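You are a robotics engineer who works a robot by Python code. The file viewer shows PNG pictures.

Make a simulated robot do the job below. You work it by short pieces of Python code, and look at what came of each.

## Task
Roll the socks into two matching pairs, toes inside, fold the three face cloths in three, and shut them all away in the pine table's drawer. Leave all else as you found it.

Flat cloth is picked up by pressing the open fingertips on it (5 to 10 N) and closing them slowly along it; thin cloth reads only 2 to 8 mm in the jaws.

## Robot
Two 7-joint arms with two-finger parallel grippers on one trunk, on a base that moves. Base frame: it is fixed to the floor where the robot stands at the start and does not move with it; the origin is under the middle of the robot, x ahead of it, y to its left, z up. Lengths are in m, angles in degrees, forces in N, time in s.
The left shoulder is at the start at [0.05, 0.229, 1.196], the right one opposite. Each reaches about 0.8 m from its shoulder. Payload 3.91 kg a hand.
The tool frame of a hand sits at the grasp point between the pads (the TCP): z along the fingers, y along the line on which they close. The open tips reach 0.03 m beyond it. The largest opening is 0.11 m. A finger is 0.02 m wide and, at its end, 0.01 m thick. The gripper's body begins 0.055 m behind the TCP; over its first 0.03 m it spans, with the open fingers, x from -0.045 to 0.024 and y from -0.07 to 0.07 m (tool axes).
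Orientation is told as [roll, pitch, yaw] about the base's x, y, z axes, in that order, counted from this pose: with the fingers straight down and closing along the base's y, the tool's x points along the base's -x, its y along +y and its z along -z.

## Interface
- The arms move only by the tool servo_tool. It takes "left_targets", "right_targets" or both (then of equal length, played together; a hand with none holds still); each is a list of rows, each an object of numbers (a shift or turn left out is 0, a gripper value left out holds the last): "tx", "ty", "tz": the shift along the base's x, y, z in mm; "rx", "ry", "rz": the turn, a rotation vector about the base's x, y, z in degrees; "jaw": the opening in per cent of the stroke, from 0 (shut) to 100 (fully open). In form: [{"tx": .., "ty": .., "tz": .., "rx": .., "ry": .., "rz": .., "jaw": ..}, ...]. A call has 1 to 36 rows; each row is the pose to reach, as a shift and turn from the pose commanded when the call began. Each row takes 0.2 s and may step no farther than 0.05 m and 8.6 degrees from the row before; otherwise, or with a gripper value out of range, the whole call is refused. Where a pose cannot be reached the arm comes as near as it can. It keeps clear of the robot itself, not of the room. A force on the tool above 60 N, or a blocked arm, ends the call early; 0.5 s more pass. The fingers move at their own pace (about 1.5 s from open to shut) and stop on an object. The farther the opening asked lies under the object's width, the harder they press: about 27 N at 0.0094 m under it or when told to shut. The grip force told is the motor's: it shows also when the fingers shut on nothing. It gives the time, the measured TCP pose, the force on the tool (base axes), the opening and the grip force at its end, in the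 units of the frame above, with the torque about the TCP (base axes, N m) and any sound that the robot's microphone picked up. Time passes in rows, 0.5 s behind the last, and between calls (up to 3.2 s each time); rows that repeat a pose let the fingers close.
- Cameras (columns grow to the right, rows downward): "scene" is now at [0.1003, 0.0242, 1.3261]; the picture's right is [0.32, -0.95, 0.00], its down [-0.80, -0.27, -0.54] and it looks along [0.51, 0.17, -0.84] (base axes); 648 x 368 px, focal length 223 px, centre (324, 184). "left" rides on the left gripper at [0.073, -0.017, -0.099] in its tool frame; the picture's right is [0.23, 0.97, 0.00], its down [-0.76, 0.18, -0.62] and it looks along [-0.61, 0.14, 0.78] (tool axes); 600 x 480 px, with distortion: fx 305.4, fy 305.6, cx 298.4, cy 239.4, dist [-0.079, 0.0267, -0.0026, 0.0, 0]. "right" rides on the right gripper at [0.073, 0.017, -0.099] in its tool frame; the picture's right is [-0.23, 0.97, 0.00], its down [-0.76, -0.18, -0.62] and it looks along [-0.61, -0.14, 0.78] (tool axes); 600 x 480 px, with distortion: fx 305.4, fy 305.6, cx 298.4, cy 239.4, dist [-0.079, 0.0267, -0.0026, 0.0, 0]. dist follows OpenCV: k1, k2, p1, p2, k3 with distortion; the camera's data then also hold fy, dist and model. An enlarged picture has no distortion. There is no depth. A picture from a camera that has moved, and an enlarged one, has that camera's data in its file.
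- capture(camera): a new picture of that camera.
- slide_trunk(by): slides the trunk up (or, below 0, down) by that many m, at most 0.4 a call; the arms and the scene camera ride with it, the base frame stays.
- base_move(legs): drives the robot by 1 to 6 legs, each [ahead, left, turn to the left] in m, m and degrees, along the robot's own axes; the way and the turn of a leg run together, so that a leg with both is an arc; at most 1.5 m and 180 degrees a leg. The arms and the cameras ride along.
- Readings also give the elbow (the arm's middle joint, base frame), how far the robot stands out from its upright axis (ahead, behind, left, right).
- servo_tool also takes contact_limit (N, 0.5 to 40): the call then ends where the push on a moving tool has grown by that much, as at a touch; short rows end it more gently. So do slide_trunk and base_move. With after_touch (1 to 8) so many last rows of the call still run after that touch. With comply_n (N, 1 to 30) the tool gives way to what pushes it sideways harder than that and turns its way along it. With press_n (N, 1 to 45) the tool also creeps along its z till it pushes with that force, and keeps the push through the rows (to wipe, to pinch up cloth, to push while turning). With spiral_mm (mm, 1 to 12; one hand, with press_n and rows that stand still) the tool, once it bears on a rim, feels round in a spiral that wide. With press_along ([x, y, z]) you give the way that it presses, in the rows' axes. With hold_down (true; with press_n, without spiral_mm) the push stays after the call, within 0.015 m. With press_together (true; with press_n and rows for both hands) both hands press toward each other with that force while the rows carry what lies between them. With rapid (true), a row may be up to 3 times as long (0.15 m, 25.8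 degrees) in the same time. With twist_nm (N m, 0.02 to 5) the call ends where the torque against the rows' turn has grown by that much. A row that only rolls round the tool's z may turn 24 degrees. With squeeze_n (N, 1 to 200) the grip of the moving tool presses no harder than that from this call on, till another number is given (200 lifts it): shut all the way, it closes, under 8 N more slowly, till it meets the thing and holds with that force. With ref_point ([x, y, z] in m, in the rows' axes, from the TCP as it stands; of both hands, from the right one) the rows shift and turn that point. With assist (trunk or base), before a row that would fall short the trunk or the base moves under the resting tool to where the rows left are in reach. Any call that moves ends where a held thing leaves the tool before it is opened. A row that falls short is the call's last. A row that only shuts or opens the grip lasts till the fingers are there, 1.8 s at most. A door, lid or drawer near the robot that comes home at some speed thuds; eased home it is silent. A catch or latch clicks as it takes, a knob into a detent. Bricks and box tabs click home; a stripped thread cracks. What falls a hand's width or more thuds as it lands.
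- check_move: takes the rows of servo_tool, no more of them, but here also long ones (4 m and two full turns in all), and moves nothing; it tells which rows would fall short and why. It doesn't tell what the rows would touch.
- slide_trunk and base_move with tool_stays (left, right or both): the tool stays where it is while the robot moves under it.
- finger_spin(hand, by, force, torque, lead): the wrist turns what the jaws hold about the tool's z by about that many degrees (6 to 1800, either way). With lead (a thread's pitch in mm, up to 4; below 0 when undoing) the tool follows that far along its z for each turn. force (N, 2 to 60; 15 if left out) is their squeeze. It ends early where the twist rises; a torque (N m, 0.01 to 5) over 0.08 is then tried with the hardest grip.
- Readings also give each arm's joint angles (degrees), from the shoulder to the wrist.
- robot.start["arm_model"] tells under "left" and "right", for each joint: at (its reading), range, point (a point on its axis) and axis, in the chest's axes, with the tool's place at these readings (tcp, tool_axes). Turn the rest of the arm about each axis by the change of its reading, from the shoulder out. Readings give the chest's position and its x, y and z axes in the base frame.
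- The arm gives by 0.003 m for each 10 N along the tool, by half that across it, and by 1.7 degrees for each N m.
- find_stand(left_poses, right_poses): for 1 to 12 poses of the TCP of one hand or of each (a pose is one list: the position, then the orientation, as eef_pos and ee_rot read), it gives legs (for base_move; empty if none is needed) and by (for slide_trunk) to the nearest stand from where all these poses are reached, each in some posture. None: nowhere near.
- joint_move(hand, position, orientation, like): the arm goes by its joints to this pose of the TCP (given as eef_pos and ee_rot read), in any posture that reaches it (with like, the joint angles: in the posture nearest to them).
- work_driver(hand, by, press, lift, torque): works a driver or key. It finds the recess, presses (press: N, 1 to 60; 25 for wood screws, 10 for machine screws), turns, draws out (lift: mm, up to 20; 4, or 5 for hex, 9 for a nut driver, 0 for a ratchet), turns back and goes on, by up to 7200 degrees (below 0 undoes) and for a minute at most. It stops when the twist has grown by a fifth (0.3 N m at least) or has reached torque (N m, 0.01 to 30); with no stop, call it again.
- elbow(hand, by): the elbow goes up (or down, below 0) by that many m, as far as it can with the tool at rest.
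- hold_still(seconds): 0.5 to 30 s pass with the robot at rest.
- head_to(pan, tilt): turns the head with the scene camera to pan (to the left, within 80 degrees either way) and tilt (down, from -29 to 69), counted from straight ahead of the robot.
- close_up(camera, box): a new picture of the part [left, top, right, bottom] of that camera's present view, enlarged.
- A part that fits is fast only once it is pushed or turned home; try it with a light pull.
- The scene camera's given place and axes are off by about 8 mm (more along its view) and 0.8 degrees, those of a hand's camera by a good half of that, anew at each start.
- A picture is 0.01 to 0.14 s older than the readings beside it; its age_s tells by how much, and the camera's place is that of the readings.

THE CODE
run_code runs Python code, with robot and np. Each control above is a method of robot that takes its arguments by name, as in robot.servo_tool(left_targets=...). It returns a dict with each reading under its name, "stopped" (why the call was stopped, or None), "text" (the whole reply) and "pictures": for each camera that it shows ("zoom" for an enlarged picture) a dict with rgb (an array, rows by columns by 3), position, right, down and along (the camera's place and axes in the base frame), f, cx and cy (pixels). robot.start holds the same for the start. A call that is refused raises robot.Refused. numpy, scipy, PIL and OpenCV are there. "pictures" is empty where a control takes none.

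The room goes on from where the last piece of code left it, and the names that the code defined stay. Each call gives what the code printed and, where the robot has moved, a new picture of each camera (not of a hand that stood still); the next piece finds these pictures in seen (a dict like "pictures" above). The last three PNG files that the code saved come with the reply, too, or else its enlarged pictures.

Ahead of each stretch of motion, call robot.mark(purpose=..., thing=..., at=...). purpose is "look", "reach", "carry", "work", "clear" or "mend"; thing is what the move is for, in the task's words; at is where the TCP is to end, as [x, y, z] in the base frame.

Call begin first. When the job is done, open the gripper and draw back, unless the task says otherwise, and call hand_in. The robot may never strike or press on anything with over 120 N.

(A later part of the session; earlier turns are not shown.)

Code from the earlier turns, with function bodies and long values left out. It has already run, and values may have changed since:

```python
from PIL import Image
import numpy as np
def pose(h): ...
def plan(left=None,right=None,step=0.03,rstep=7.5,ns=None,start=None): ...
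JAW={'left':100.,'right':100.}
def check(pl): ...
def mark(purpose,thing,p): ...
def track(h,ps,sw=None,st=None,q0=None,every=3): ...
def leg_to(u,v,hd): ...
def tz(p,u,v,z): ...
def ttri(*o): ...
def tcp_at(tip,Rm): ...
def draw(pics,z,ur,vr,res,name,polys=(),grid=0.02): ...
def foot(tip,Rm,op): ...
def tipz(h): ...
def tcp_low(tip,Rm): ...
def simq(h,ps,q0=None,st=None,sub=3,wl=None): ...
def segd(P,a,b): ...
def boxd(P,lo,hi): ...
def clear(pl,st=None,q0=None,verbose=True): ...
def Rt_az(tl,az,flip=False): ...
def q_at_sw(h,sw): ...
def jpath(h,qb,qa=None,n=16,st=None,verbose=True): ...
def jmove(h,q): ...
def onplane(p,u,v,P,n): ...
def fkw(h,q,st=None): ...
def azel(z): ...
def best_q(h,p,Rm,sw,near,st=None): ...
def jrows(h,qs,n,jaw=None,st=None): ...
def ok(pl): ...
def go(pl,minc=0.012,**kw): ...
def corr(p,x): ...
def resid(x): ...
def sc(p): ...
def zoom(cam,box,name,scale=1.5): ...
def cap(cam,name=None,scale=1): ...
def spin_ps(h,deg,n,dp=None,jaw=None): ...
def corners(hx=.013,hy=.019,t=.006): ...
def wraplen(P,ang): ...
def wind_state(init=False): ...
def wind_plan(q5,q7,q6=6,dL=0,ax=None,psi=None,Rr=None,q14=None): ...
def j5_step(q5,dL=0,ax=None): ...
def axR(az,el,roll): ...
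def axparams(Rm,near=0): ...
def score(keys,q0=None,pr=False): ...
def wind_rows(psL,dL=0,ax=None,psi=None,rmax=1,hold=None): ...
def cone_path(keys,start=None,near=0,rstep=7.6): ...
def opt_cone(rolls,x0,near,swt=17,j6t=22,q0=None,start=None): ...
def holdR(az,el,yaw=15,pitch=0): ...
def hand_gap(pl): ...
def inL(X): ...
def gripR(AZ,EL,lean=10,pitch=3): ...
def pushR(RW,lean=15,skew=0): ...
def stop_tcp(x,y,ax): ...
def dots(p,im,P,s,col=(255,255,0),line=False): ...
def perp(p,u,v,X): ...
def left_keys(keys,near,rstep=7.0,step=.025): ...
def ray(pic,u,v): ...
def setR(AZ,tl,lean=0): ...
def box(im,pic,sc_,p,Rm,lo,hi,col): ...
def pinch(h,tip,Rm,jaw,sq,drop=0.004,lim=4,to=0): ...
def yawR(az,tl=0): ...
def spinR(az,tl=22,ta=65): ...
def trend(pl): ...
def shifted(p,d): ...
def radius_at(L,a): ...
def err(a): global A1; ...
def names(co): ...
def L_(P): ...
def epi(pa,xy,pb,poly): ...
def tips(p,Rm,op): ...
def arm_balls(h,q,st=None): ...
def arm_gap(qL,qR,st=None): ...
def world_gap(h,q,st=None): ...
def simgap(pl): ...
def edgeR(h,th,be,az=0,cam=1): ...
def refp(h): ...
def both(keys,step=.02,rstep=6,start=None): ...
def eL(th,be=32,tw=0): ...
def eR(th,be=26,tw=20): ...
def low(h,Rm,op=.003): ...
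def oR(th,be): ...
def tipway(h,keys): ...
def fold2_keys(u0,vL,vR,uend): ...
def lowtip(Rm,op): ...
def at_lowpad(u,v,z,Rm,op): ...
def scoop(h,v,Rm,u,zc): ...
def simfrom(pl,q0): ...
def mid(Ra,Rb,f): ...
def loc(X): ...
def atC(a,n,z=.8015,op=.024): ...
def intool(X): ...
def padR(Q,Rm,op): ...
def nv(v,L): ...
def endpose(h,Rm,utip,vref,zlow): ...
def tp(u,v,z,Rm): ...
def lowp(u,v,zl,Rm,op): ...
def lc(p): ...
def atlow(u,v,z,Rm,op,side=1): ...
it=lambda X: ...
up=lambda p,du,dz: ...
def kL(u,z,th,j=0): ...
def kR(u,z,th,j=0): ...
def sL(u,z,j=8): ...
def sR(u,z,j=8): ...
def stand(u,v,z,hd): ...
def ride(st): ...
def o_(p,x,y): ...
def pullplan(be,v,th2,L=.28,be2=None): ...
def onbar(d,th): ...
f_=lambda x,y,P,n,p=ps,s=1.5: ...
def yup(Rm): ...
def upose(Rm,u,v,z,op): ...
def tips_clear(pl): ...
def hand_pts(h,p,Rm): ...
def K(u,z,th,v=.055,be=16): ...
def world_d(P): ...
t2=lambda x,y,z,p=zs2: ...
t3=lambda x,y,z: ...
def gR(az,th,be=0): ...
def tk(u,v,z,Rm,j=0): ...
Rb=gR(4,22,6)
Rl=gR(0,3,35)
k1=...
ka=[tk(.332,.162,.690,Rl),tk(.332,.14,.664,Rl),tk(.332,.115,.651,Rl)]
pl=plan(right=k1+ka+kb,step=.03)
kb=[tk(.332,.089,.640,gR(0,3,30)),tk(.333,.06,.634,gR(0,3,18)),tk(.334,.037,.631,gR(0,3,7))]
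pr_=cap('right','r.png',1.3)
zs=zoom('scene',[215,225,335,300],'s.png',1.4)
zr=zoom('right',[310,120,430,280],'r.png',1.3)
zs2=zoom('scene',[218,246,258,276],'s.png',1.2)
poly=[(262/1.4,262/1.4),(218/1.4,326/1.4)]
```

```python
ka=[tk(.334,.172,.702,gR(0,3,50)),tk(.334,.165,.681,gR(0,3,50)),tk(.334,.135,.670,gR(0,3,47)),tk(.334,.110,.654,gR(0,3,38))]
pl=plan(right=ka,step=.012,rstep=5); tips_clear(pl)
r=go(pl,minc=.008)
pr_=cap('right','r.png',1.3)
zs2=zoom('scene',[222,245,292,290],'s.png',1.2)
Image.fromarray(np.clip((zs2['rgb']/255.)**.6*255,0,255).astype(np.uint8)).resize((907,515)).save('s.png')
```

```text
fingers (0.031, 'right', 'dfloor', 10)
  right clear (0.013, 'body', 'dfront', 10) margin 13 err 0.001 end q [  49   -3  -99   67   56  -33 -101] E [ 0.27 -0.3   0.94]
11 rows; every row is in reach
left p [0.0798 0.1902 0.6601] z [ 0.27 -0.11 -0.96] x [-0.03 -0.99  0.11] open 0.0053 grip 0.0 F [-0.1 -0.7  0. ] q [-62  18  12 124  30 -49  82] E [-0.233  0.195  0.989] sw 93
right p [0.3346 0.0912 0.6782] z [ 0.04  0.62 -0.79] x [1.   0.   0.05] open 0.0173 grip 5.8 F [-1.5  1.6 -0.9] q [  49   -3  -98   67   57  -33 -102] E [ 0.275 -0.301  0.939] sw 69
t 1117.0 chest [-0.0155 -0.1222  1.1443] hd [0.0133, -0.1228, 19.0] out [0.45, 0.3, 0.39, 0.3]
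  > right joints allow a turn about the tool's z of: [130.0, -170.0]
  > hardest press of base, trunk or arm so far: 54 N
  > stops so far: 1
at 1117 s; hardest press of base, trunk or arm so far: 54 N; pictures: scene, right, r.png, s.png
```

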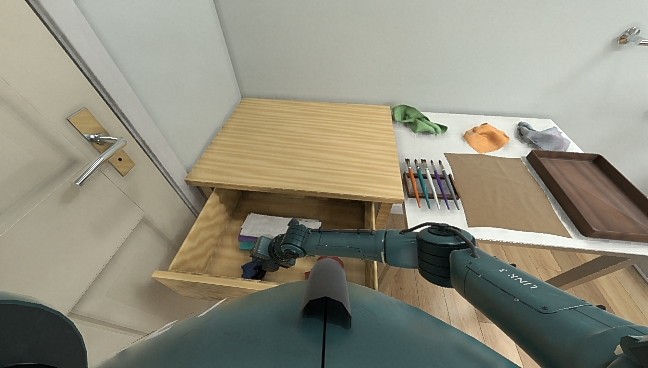

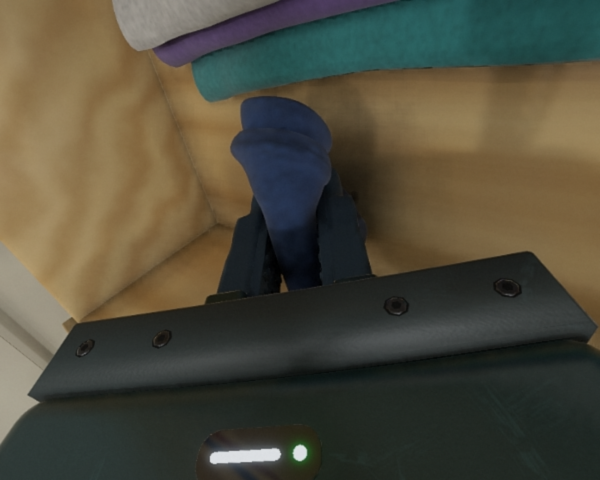

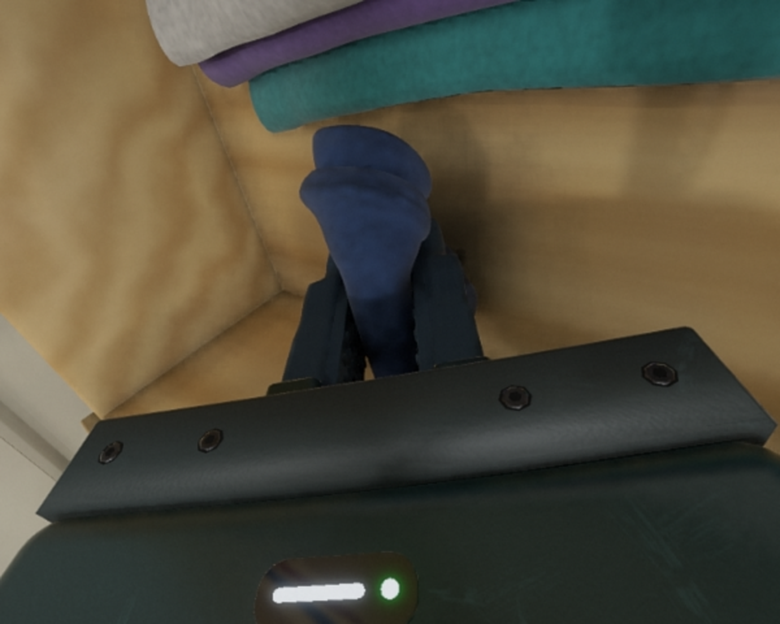

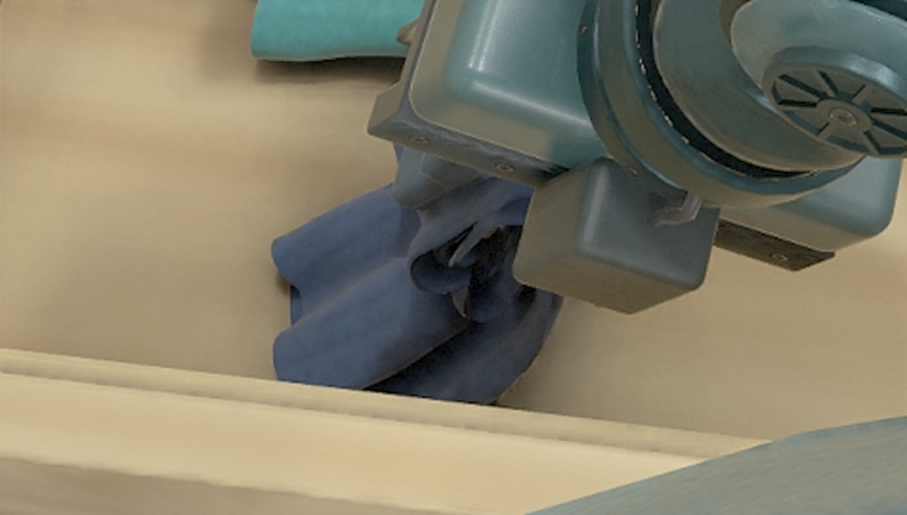

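```python
kb=[tk(.334,.088,.640,gR(0,3,30)),tk(.335,.064,.633,gR(0,3,18)),tk(.336,.046,.630,gR(0,4,7))]
pl=plan(right=kb,step=.012,rstep=5); tips_clear(pl)
r=go(pl,minc=.006,contact_limit=6)
pr_=cap('right','r.png',1.3)
zs2=zoom('scene',[240,245,310,290],'s.png',1.2)
Image.fromarray(np.clip((zs2['rgb']/255.)**.6*255,0,255).astype(np.uint8)).resize((907,515)).save('s.png')
```

```text
fingers (0.012, 'right', 'dfloor', 6)
  right clear (0.011, 'body', 'dfront', 7) margin 12 err 0.000 end q [  54  -11 -104   61   57  -62  -93] E [ 0.28 -0.26  0.96]
8 rows; every row is in reach
left p [0.0798 0.1901 0.6602] z [ 0.27 -0.11 -0.96] x [-0.03 -0.99  0.11] open 0.0053 grip 0.1 F [-0.1 -0.9  0. ] q [-62  18  12 124  30 -49  82] E [-0.233  0.195  0.989] sw 93
right p [0.3339 0.0423 0.6596] z [ 0.07  0.12 -0.99] x [ 1.   -0.01  0.07] open 0.0171 grip 5.5 F [-1.6  1.4 -0.6] q [  54  -11 -104   61   56  -62  -93] E [ 0.281 -0.256  0.963] sw 75
t 1119.7 chest [-0.0156 -0.1223  1.1443] hd [0.0133, -0.1228, 19.0] out [0.45, 0.3, 0.39, 0.3]
  > right joints allow a turn about the tool's z of: [200.0, -80.0]
  > hardest press of base, trunk or arm so far: 54 N
  > stops so far: 1
at 1120 s; hardest press of base, trunk or arm so far: 54 N; pictures: scene, right, r.png, s.png
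```

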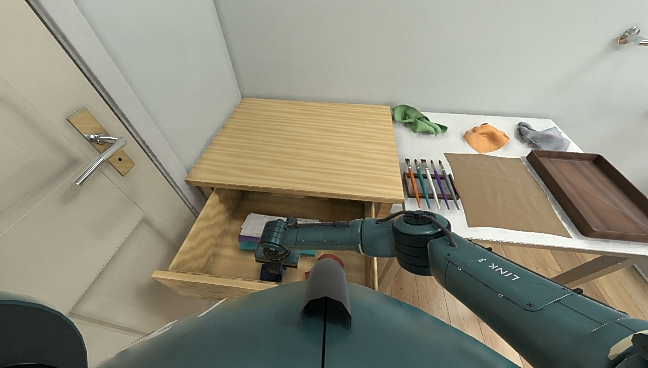

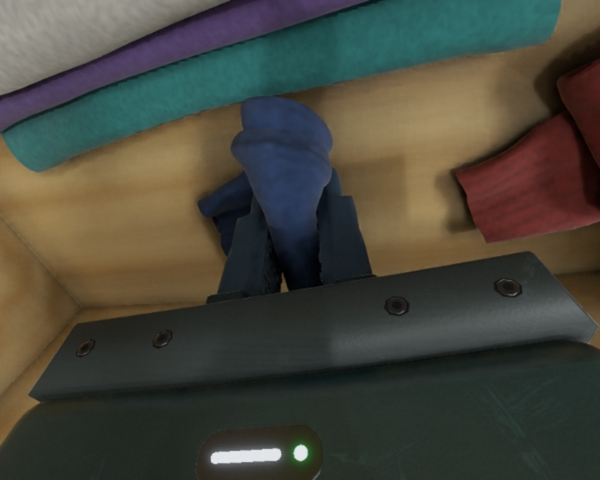

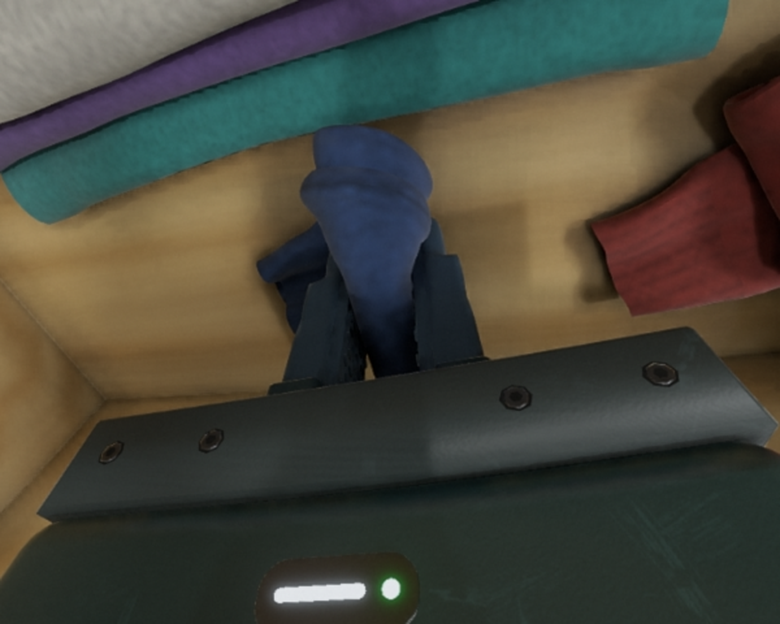

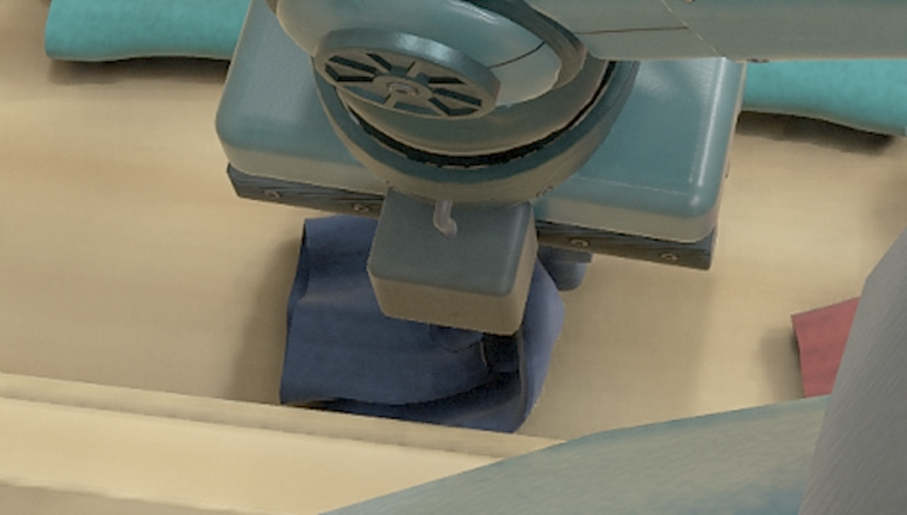

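```python
pR,RR=pose('right'); JAW['right']=16.
mark('clear','blue sock roll',pR+np.array([0,0,.2]))
pl=plan(right=[(pR+np.array([0,.004,0]),RR,35),(pR+np.array([0,.008,.002]),RR,62),(pR+np.array([0,.006,.004]),RR,90)],ns=[4,5,4])
r=go(pl,minc=.006)
pr_=cap('right','r.png',1.3)
zs2=zoom('scene',[240,245,310,290],'s.png',1.2)
Image.fromarray(np.clip((zs2['rgb']/255.)**.6*255,0,255).astype(np.uint8)).resize((907,515)).save('s.png')
```

```text
right clear (0.011, 'body', 'dfront', 12) margin 10 err 0.000 end q [  54  -12 -104   60   56  -62  -93] E [ 0.28 -0.25  0.96]
13 rows; every row is in reach
left p [0.0798 0.1901 0.6601] z [ 0.27 -0.11 -0.96] x [-0.03 -0.99  0.11] open 0.0053 grip 0.0 F [-0.3 -1.   0. ] q [-62  18  12 124  30 -49  82] E [-0.233  0.195  0.989] sw 93
right p [0.3331 0.0488 0.663 ] z [ 0.07  0.12 -0.99] x [ 1.   -0.01  0.07] open 0.099 grip 0.1 F [-1.4  1.1 -0.5] q [  54  -12 -104   60   56  -63  -93] E [ 0.28  -0.249  0.964] sw 74
t 1123.2 chest [-0.0156 -0.1222  1.1443] hd [0.0133, -0.1228, 19.0] out [0.45, 0.3, 0.39, 0.3]
  > right joints allow a turn about the tool's z of: [210.0, -80.0]
  > hardest press of base, trunk or arm so far: 54 N
  > stops so far: 1
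at 1124 s; hardest press of base, trunk or arm so far: 54 N; pictures: scene, right, r.png, s.png
```

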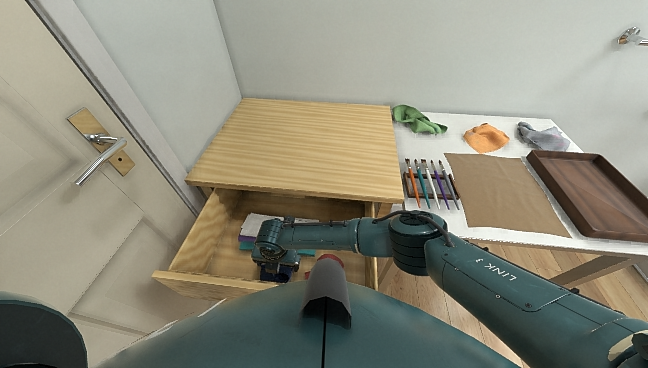

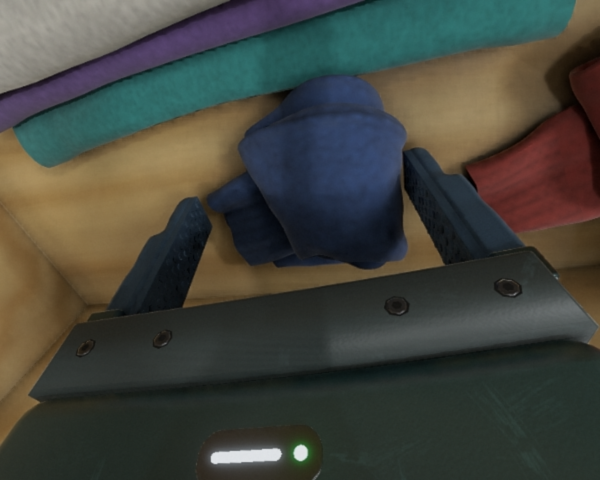

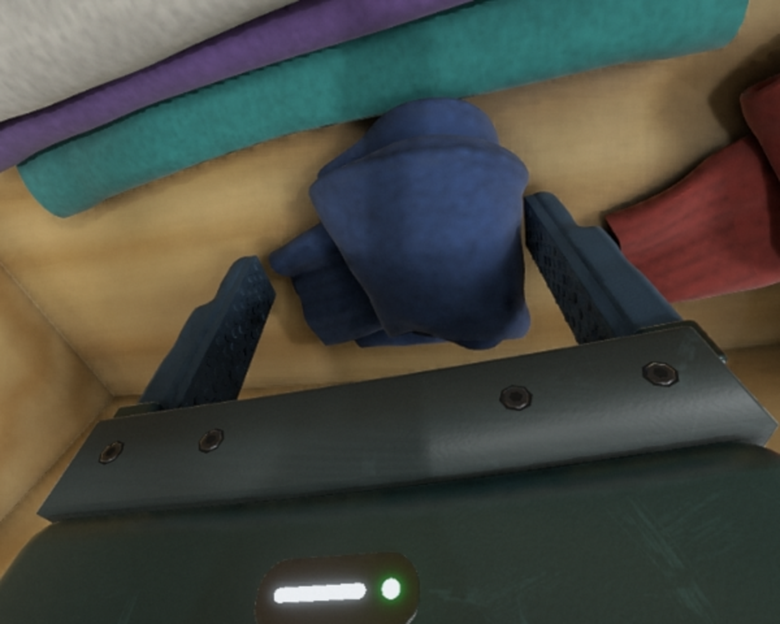

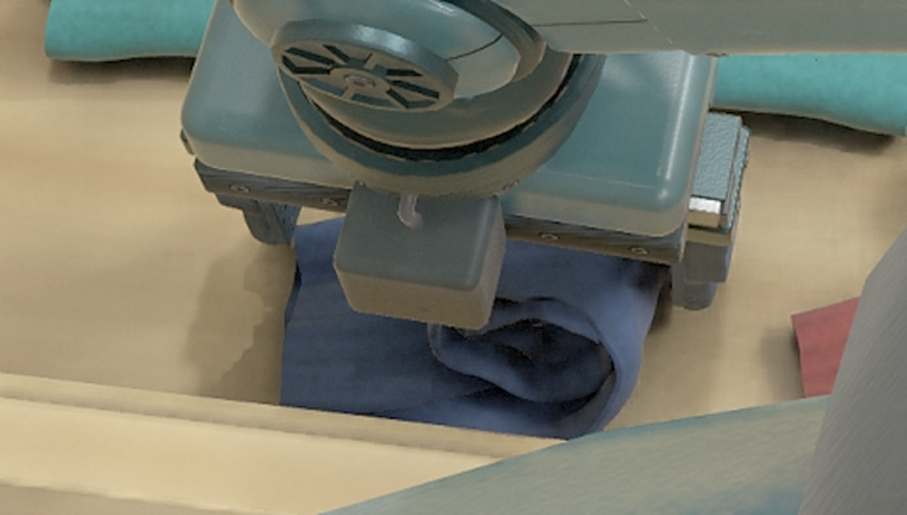

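```python
zr=zoom('right',[340,110,470,280],'r.png',1.3)
Image.fromarray(np.clip((zr['rgb']/255.)**.55*255,0,255).astype(np.uint8)).resize((780,622)).save('r.png')
zs3=zoom('scene',[256,260,300,287],'s.png',1.2)
Image.fromarray(np.clip((zs3['rgb']/255.)**.5*255,0,255).astype(np.uint8)).resize((907,515)).save('s.png')
pR,RR=pose('right')
for z in (.635,.645):
    print(z,[np.round(RR.T@(tz(pr_,x/1.3,y/1.3,z)-pR),4) for x,y in [(528,178),(523,240),(529,320),(311,190),(350,270)]])
```

```text
0.635 [array([0.0206, 0.0507, 0.0237]), array([-0.0008,  0.0482,  0.0225]), array([-0.0357,  0.0493,  0.0199]), array([ 0.029 , -0.0199,  0.0327]), array([-0.0036, -0.0153,  0.0298])]
0.645 [array([0.0247, 0.0482, 0.0142]), array([0.005 , 0.0459, 0.0131]), array([-0.0273,  0.0468,  0.0107]), array([ 0.0325, -0.0169,  0.0225]), array([ 0.0024, -0.0127,  0.0199])]
at 1124 s; hardest press of base, trunk or arm so far: 54 N; pictures: r.png, s.png
```

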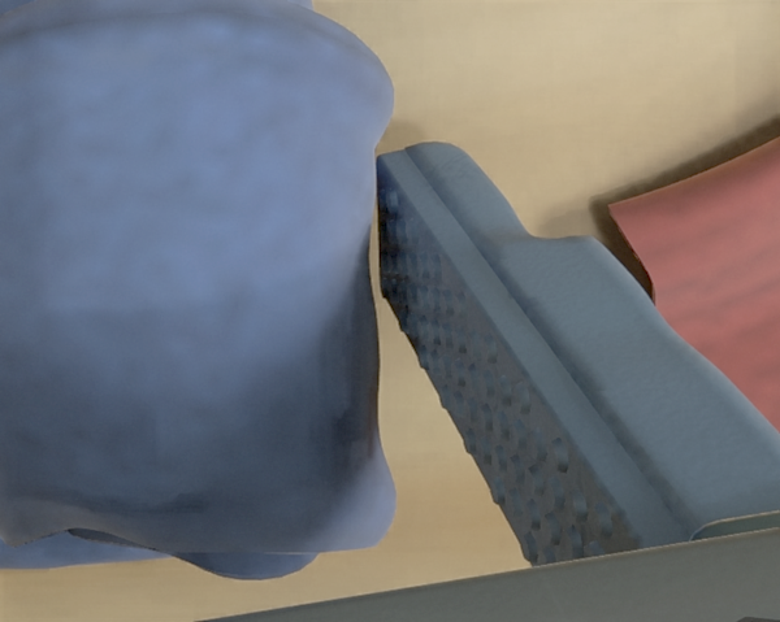

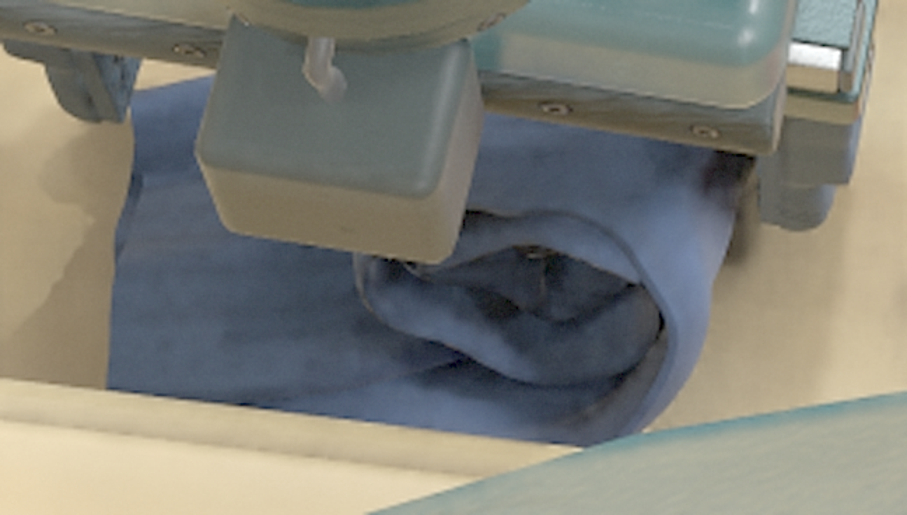

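```python
pl=plan(right=[(pR+np.array([0,.0,.022]),RR,90),(pR+np.array([0,.02,.026]),RR,90),(pR+np.array([0,.042,.031]),RR,90)],ns=[2,3,3])
print(np.round(pl['right'][-1][0]+.03*RR[:,2]+.05*RR[:,1],3))
r=go(pl,minc=.006,quiet=True)
p0=cap('right','r0.png',1.3)
pR2,_=pose('right')
r=go(plan(right=[(pR2+np.array([0,0,.03]),RR,90),(pR2+np.array([0,-.045,.085]),RR,90)],ns=[3,3]),minc=.006)
pr_=cap('right','r.png',1.3)
zs2=zoom('scene',[240,245,310,290],'s.png',1.2)
Image.fromarray(np.clip((zs2['rgb']/255.)**.6*255,0,255).astype(np.uint8)).resize((907,515)).save('s.png')
```

```text
[0.335 0.045 0.658]
  right clear (0.012, 'body', 'dfront', 0) margin 3 err 0.000 end q [  56  -20 -101   54   59  -66  -94] E [ 0.27 -0.21  0.98]
8 rows; every row is in reach
  right clear (0.013, 'body', 'dfront', 0) margin 4 err 0.000 end q [ 65  -7 -97  80  62 -76 -85] E [ 0.32 -0.27  1.02]
6 rows; every row is in reach
left p [0.0797 0.1902 0.6602] z [ 0.27 -0.11 -0.96] x [-0.03 -0.99  0.11] open 0.0053 grip 0.0 F [-0.1 -0.7  0. ] q [-62  18  12 124  30 -49  82] E [-0.233  0.195  0.989] sw 93
right p [0.3337 0.0461 0.7799] z [ 0.07  0.12 -0.99] x [ 1.   -0.01  0.07] open 0.099 grip 0.1 F [-1.6  1.  -0.8] q [ 66  -8 -98  80  62 -76 -85] E [ 0.32  -0.272  1.018] sw 78
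t 1128.2 chest [-0.0156 -0.1221  1.1445] hd [0.0133, -0.1228, 19.0] out [0.45, 0.3, 0.39, 0.3]
  > right joints allow a turn about the tool's z of: [240.0, -90.0]
  > hardest press of base, trunk or arm so far: 54 N
  > stops so far: 1
at 1128 s; hardest press of base, trunk or arm so far: 54 N; pictures: scene, right, r0.png, r.png, s.png
```

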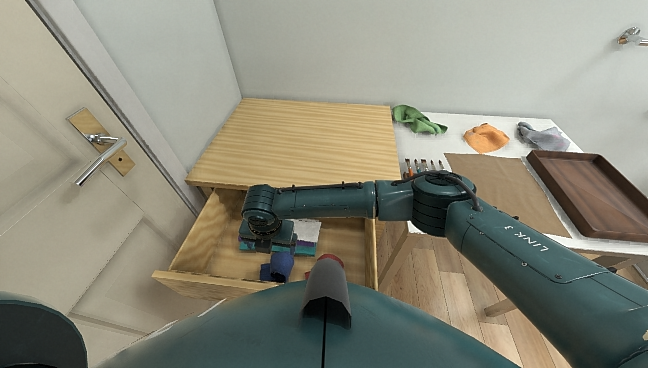

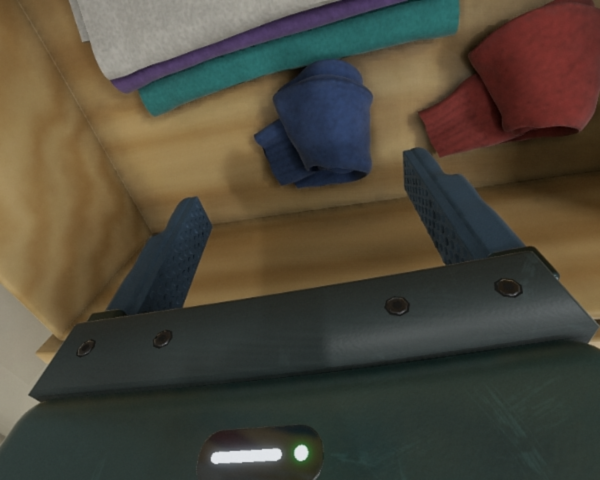

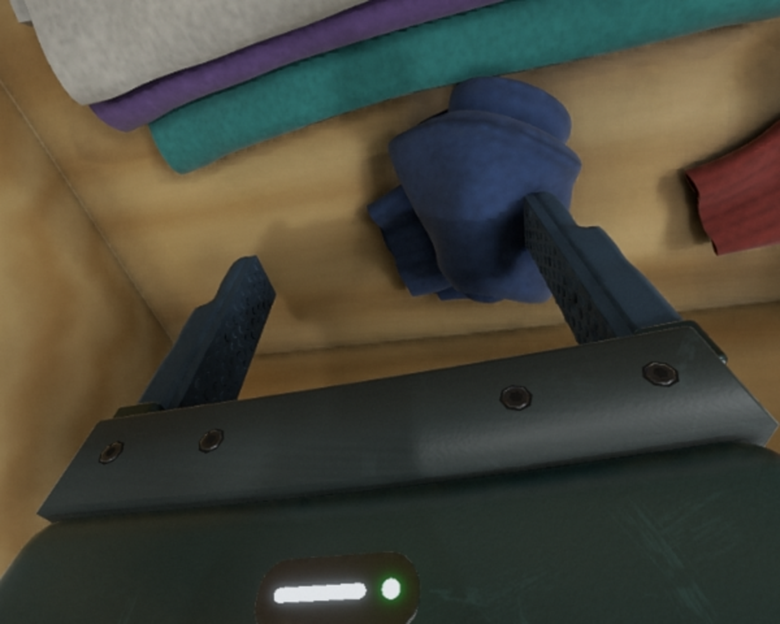

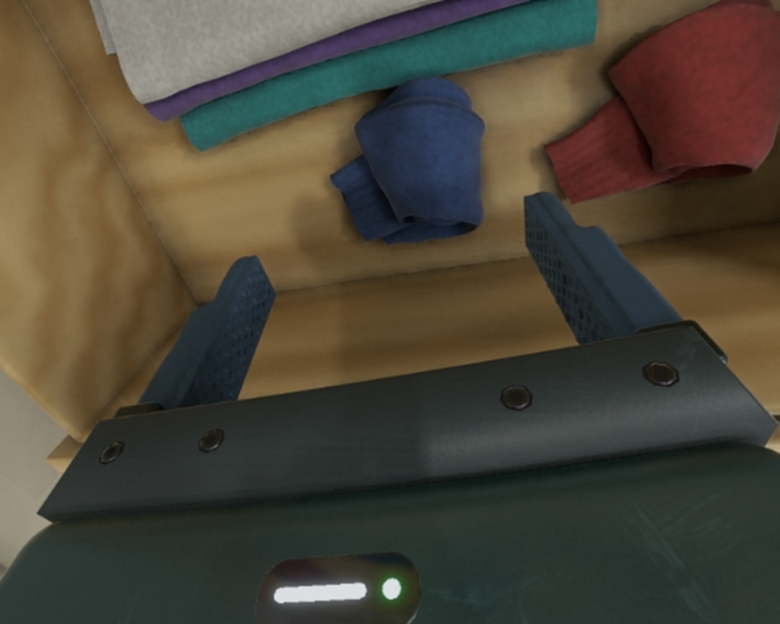

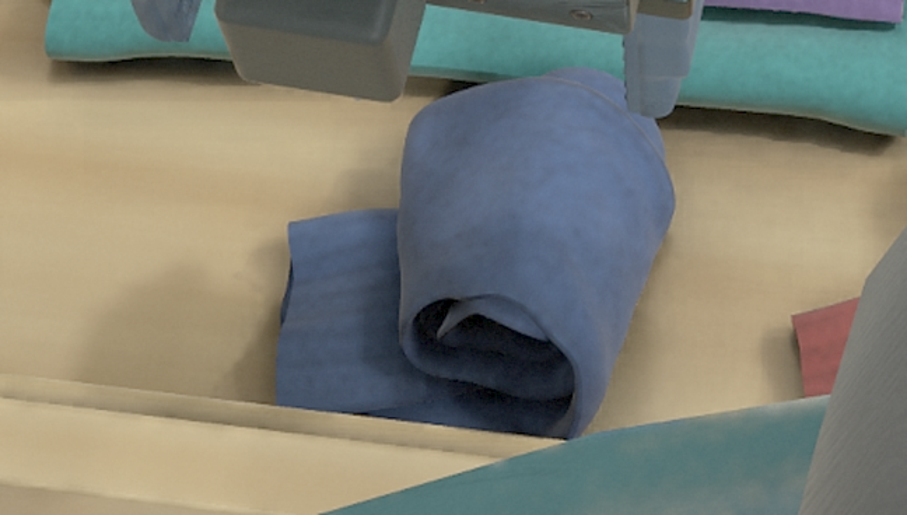

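```python
Rs=gR(0,3,4)
def rtip(u,v,z,j=70):
    "right finger's inner tip edge at (u,v,z)"
    return (np.array([u,v,z])-.03*Rs[:,2]-j/100*.055*Rs[:,1],Rs,j)
print(np.round(Rs[:,1],2))
ks=[rtip(.337,-.14,.735),rtip(.335,-.147,.70),rtip(.335,-.146,.655),rtip(.335,-.122,.660),rtip(.335,-.094,.665)]
pl=plan(right=ks,step=.03,ns=[None,None,3,3,3]); tips_clear(pl)
mark('work','red sock roll',ks[-1][0])
r=go(pl,minc=.006,quiet=True)
p0=cap('right','r0.png',1.3)
pR2,RR=pose('right')
mark('clear','red sock roll',pR2+np.array([0,0,.15]))
r=go(plan(right=[(pR2+np.array([0,0,.03]),RR,70),(pR2+np.array([0,0,.10]),RR,70)],ns=[3,3]),minc=.006)
pr_=cap('right','r.png',1.3)
```

```text
[ 0.   -1.   -0.07]
  fingers (0.024, 'right', 'dright', 8)
  right clear (0.014, 'body', 'dfront', 15) margin 20 err 0.000 end q [  60    8 -104   87   56  -69  -88] E [ 0.31 -0.36  0.99]
17 rows; every row is in reach
  right clear (0.017, 'body', 'dfront', 0) margin 31 err 0.000 end q [ 69  10 -98 100  64 -80 -84] E [ 0.34 -0.37  1.03]
6 rows; every row is in reach
left p [0.0798 0.1902 0.6601] z [ 0.27 -0.11 -0.96] x [-0.03 -0.99  0.11] open 0.0053 grip 0.0 F [-0.2 -1.   0.1] q [-62  18  12 124  30 -49  82] E [-0.233  0.195  0.989] sw 93
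right p [ 0.3326 -0.0579  0.7976] z [ 0.06  0.07 -1.  ] x [1.   0.   0.06] open 0.0781 grip 0.0 F [-1.4  0.7 -0.9] q [ 68  10 -97 100  63 -80 -84] E [ 0.335 -0.368  1.029] sw 80
t 1133.8 chest [-0.0156 -0.1222  1.1445] hd [0.0133, -0.1228, 19.0] out [0.45, 0.3, 0.39, 0.31]
  > right joints allow a turn about the tool's z of: [290.0, -90.0]
  > hardest press of base, trunk or arm so far: 54 N
  > stops so far: 1
at 1134 s; hardest press of base, trunk or arm so far: 54 N; pictures: scene, right, r0.png, r.png
```

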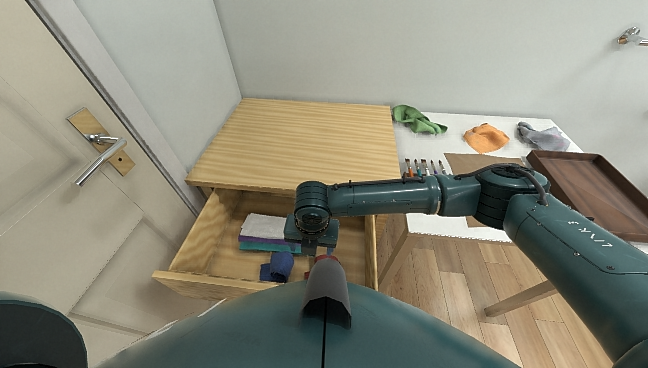

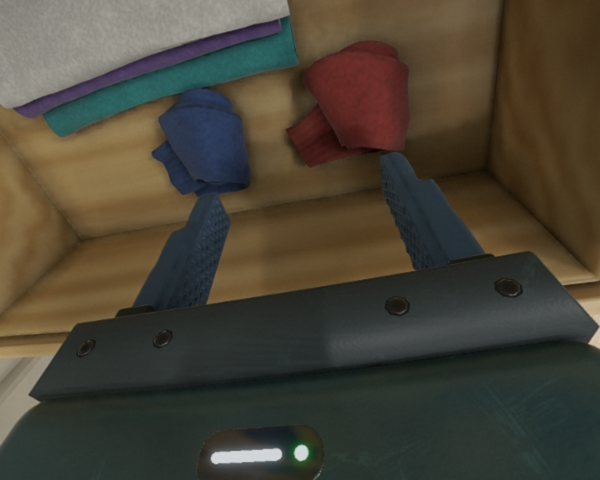

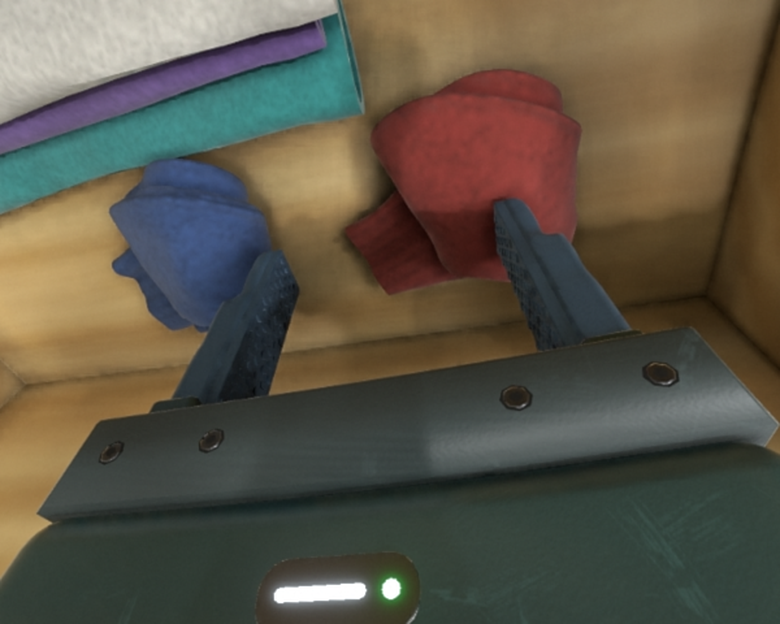

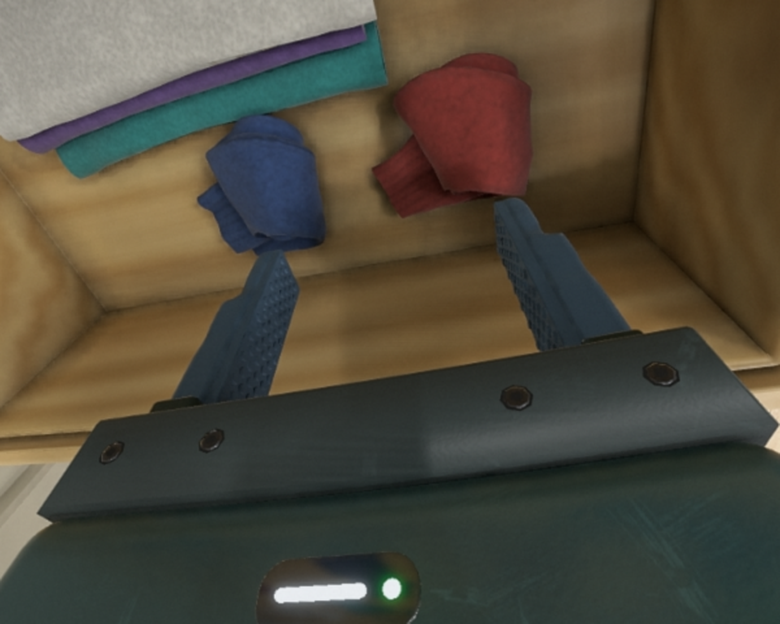

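```python
print('red',[np.round(tz(pr_,x/1.3,y/1.3,z),3) for x,y,z in [(373,169,.622),(401,217,.622),(394,100,.65),(428,162,.645),(531,90,.645),(527,195,.645)]])
print('blue',[np.round(tz(pr_,x/1.3,y/1.3,z),3) for x,y,z in [(197,199,.622),(236,253,.622),(207,155,.645),(232,210,.64),(315,160,.64),(325,235,.64)]])
zr=zoom('right',[130,20,430,220],'r.png',1.3)
Image.fromarray(np.clip((zr['rgb']/255.)**.65*255,0,255).astype(np.uint8)).resize((900,718)).save('r.png')
zs=zoom('scene',[220,195,360,290],'s.png',1.6)
```

```text
red [array([ 0.327, -0.032,  0.622]), array([ 0.289, -0.044,  0.622]), array([ 0.37 , -0.059,  0.65 ]), array([ 0.33 , -0.071,  0.645]), array([ 0.359, -0.135,  0.645]), array([ 0.298, -0.131,  0.645])]
blue [array([0.333, 0.105, 0.622]), array([0.284, 0.095, 0.622]), array([0.365, 0.068, 0.645]), array([0.325, 0.071, 0.64 ]), array([0.345, 0.   , 0.64 ]), array([0.293, 0.01 , 0.64 ])]
at 1134 s; hardest press of base, trunk or arm so far: 54 N; pictures: r.png, s.png
```

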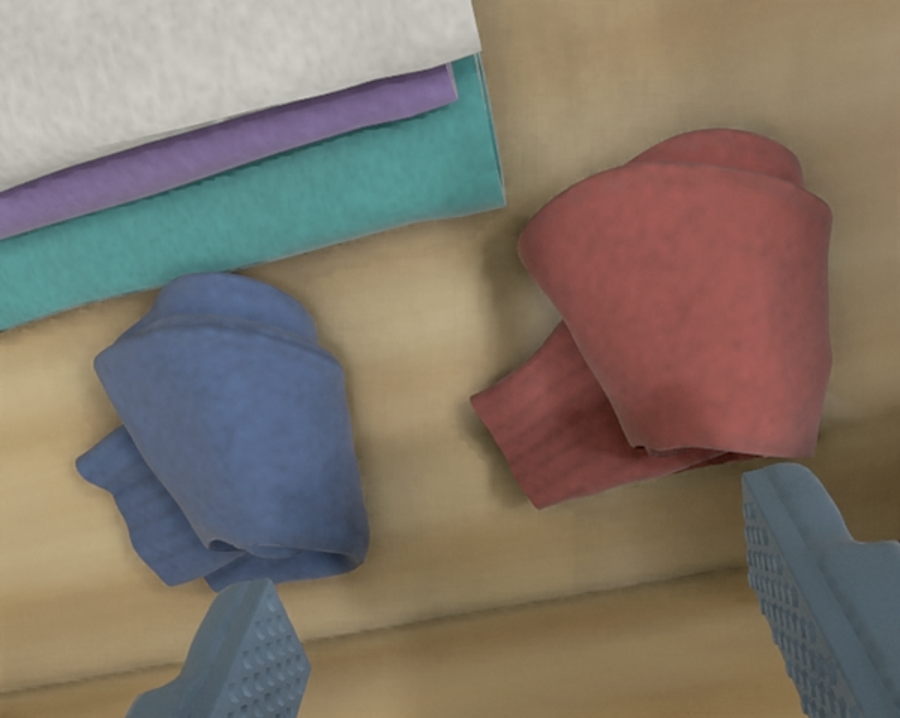

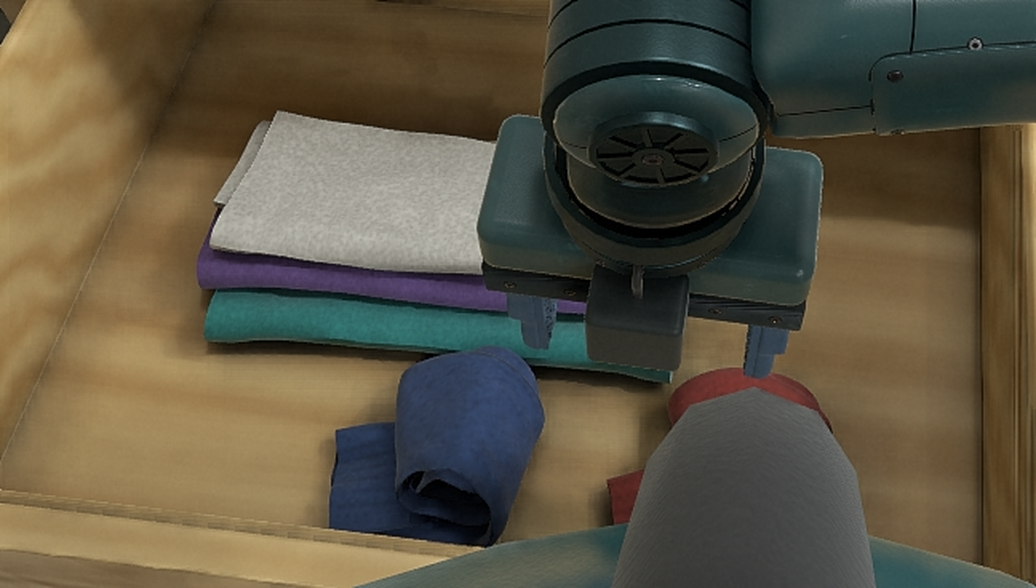

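```python
def fp(u,v,z,Rm,j=5):
    "foremost fingertip point at u"
    o=j/100*.055
    c=max([Rm@np.array([x,y,.03]) for x in(-.01,.01) for y in(-o-.01,o+.01)],key=lambda w:w[0])
    p=tcp_at((0,v,z),Rm); p[0]=u-c[0]; return (p,Rm,j)
pR,RR=pose('right')
for v_,th0,be in ((.13,45,14),(.13,55,14),(.15,58,14)):
    kl=[fp(.20,v_,.69,eL(th0,be)),fp(.228,v_,.69,eL(th0,be)),fp(.36,v_,.69,eL(62,be)),fp(.48,v_,.69,eL(62,be)),fp(.503,v_,.69,eL(62,be))]
    kr=[((.30,-.20,.90),gR(0,20,6),70)]+[(None,None,70)]*4
    pl=plan(left=kl,right=kr); print('--',v_,th0)
    DOPEN=.278; clear({h:x[:len(x)-14] for h,x in pl.items()})
    DOPEN=0.; w,o=clear(pl); hand_gap(pl); check(pl)
DOPEN=.278
```

```text
-- 0.13 45
  left clear (0.06, 'body', 'dfront', 2) margin 4 err 0.001 end q [-62  19   9 126  35 -36  77] E [-0.23  0.2   0.99]
  right clear (0.087, 'body', 'dfront', 0) margin 21 err 0.001 end q [ 73  24 -98 123  57 -84 -76] E [ 0.33 -0.44  1.06]
  left clear (0.029, 'body', 'top', 16) margin 4 err 0.001 end q [ -5  19  -9  90  43 -22  69] E [0.01 0.21 0.85]
  right clear (0.138, 'cam', 'top', 0) margin 2 err 0.001 end q [ 79  39 -97 142  53 -88 -73] E [ 0.31 -0.51  1.09]
hand gap 0.231 0
17 rows; every row is in reach
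-- 0.13 55
  left clear (0.068, 'body', 'dfront', 2) margin 2 err 0.001 end q [-64  18   8 124  39 -27  71] E [-0.24  0.2   1.  ]
  right clear (0.087, 'body', 'dfront', 0) margin 21 err 0.001 end q [ 73  24 -98 123  57 -84 -76] E [ 0.33 -0.44  1.06]
  left clear (0.029, 'body', 'top', 16) margin 2 err 0.001 end q [ -5  18  -8  90  44 -23  67] E [0.01 0.2  0.85]
  right clear (0.138, 'cam', 'top', 0) margin 2 err 0.001 end q [ 79  39 -97 142  53 -88 -73] E [ 0.31 -0.51  1.09]
hand gap 0.234 0
17 rows; every row is in reach
-- 0.15 58
  left clear (0.07, 'body', 'dfront', 2) margin 2 err 0.001 end q [-64  17  11 123  46 -26  63] E [-0.24  0.19  1.  ]
  right clear (0.087, 'body', 'dfront', 0) margin 21 err 0.001 end q [ 73  24 -98 123  57 -84 -76] E [ 0.33 -0.44  1.06]
  left clear (0.009, 'upper', 'wall', 5) margin 2 err 0.001 end q [ -5  15  -1  89  52 -27  54] E [0.01 0.19 0.84]
  right clear (0.138, 'cam', 'top', 0) margin 2 err 0.001 end q [ 79  39 -97 142  53 -88 -73] E [ 0.31 -0.51  1.09]
hand gap 0.236 0
17 rows; every row is in reach
at 1134 s; hardest press of base, trunk or arm so far: 54 N; pictures: scene
```

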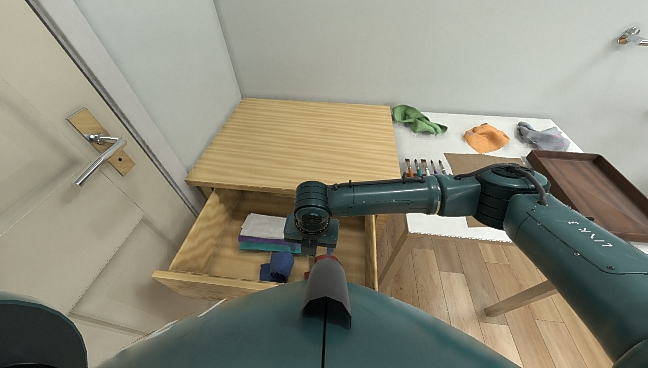

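```python
v_,be=.13,14
mark('reach','drawer',fp(.222,v_,.69,eL(50,be))[0])
pl=plan(left=[fp(.185,v_+.015,.68,eL(44,be)),fp(.213,v_,.69,eL(50,be))],right=[((.315,-.14,.865),gR(0,12,6),70),((.315,-.165,.875),gR(0,15,6),70)])
tips_clear(pl)
r=go(pl,quiet=True)
zs=zoom('scene',[220,195,380,300],'s0.png',1.5)
mark('work','drawer',fp(.50,v_,.69,eL(62,be))[0])
pl=plan(left=[fp(.222,v_,.69,eL(50,be)),fp(.235,v_,.69,eL(51,be)),fp(.27,v_,.69,eL(54,be)),fp(.36,v_,.69,eL(62,be)),fp(.45,v_,.69,eL(62,be)),fp(.48,v_,.69,eL(62,be))],ns=[2,2,3,6,6,3])
DOPEN=0.
r=go(pl)
zs=zoom('scene',[170,140,430,290],'s.png',1.5)
pr_=cap('right','r.png',1.3)
```

```text
fingers (0.009, 'left', 'dfront', 5)
  left clear (0.032, 'body', 'dfront', 5) margin 3 err 0.001 end q [-59  24   2 123  44 -14  68] E [-0.22  0.22  0.98]
  right clear (0.087, 'body', 'dfront', 0) margin 12 err 0.001 end q [ 76  32 -97 132  56 -85 -76] E [ 0.32 -0.48  1.08]
6 rows; every row is in reach
  left clear (0.052, 'body', 'top', 21) margin 8 err 0.000 end q [ -9  18  -8  93  44 -22  67] E [-0.01  0.2   0.85]
22 rows; every row is in reach
left p [0.4421 0.1345 0.7022] z [ 0.85 -0.25 -0.46] x [-0.22 -0.97  0.12] open 0.0042 grip 0.2 F [-7.9 -4.8 -3. ] q [-10  19  -8  94  43 -22  69] E [-0.013  0.205  0.852] sw 29
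right p [ 0.3153 -0.1653  0.8745] z [ 0.25  0.11 -0.96] x [ 0.97 -0.    0.25] open 0.0781 grip 0.0 F [-1.8  1.1 -1.2] q [ 76  32 -97 131  56 -85 -76] E [ 0.32  -0.48   1.078] sw 86
t 1140.2 chest [-0.0157 -0.1224  1.1449] hd [0.0133, -0.1228, 19.0] out [0.51, 0.3, 0.39, 0.44]
  > left joints allow a turn about the tool's z of: [360.0, -70.0]
  > hardest press of base, trunk or arm so far: 54 N
  > stops so far: 1
at 1140 s; hardest press of base, trunk or arm so far: 54 N; pictures: scene, right, left, s0.png, s.png, r.png
```

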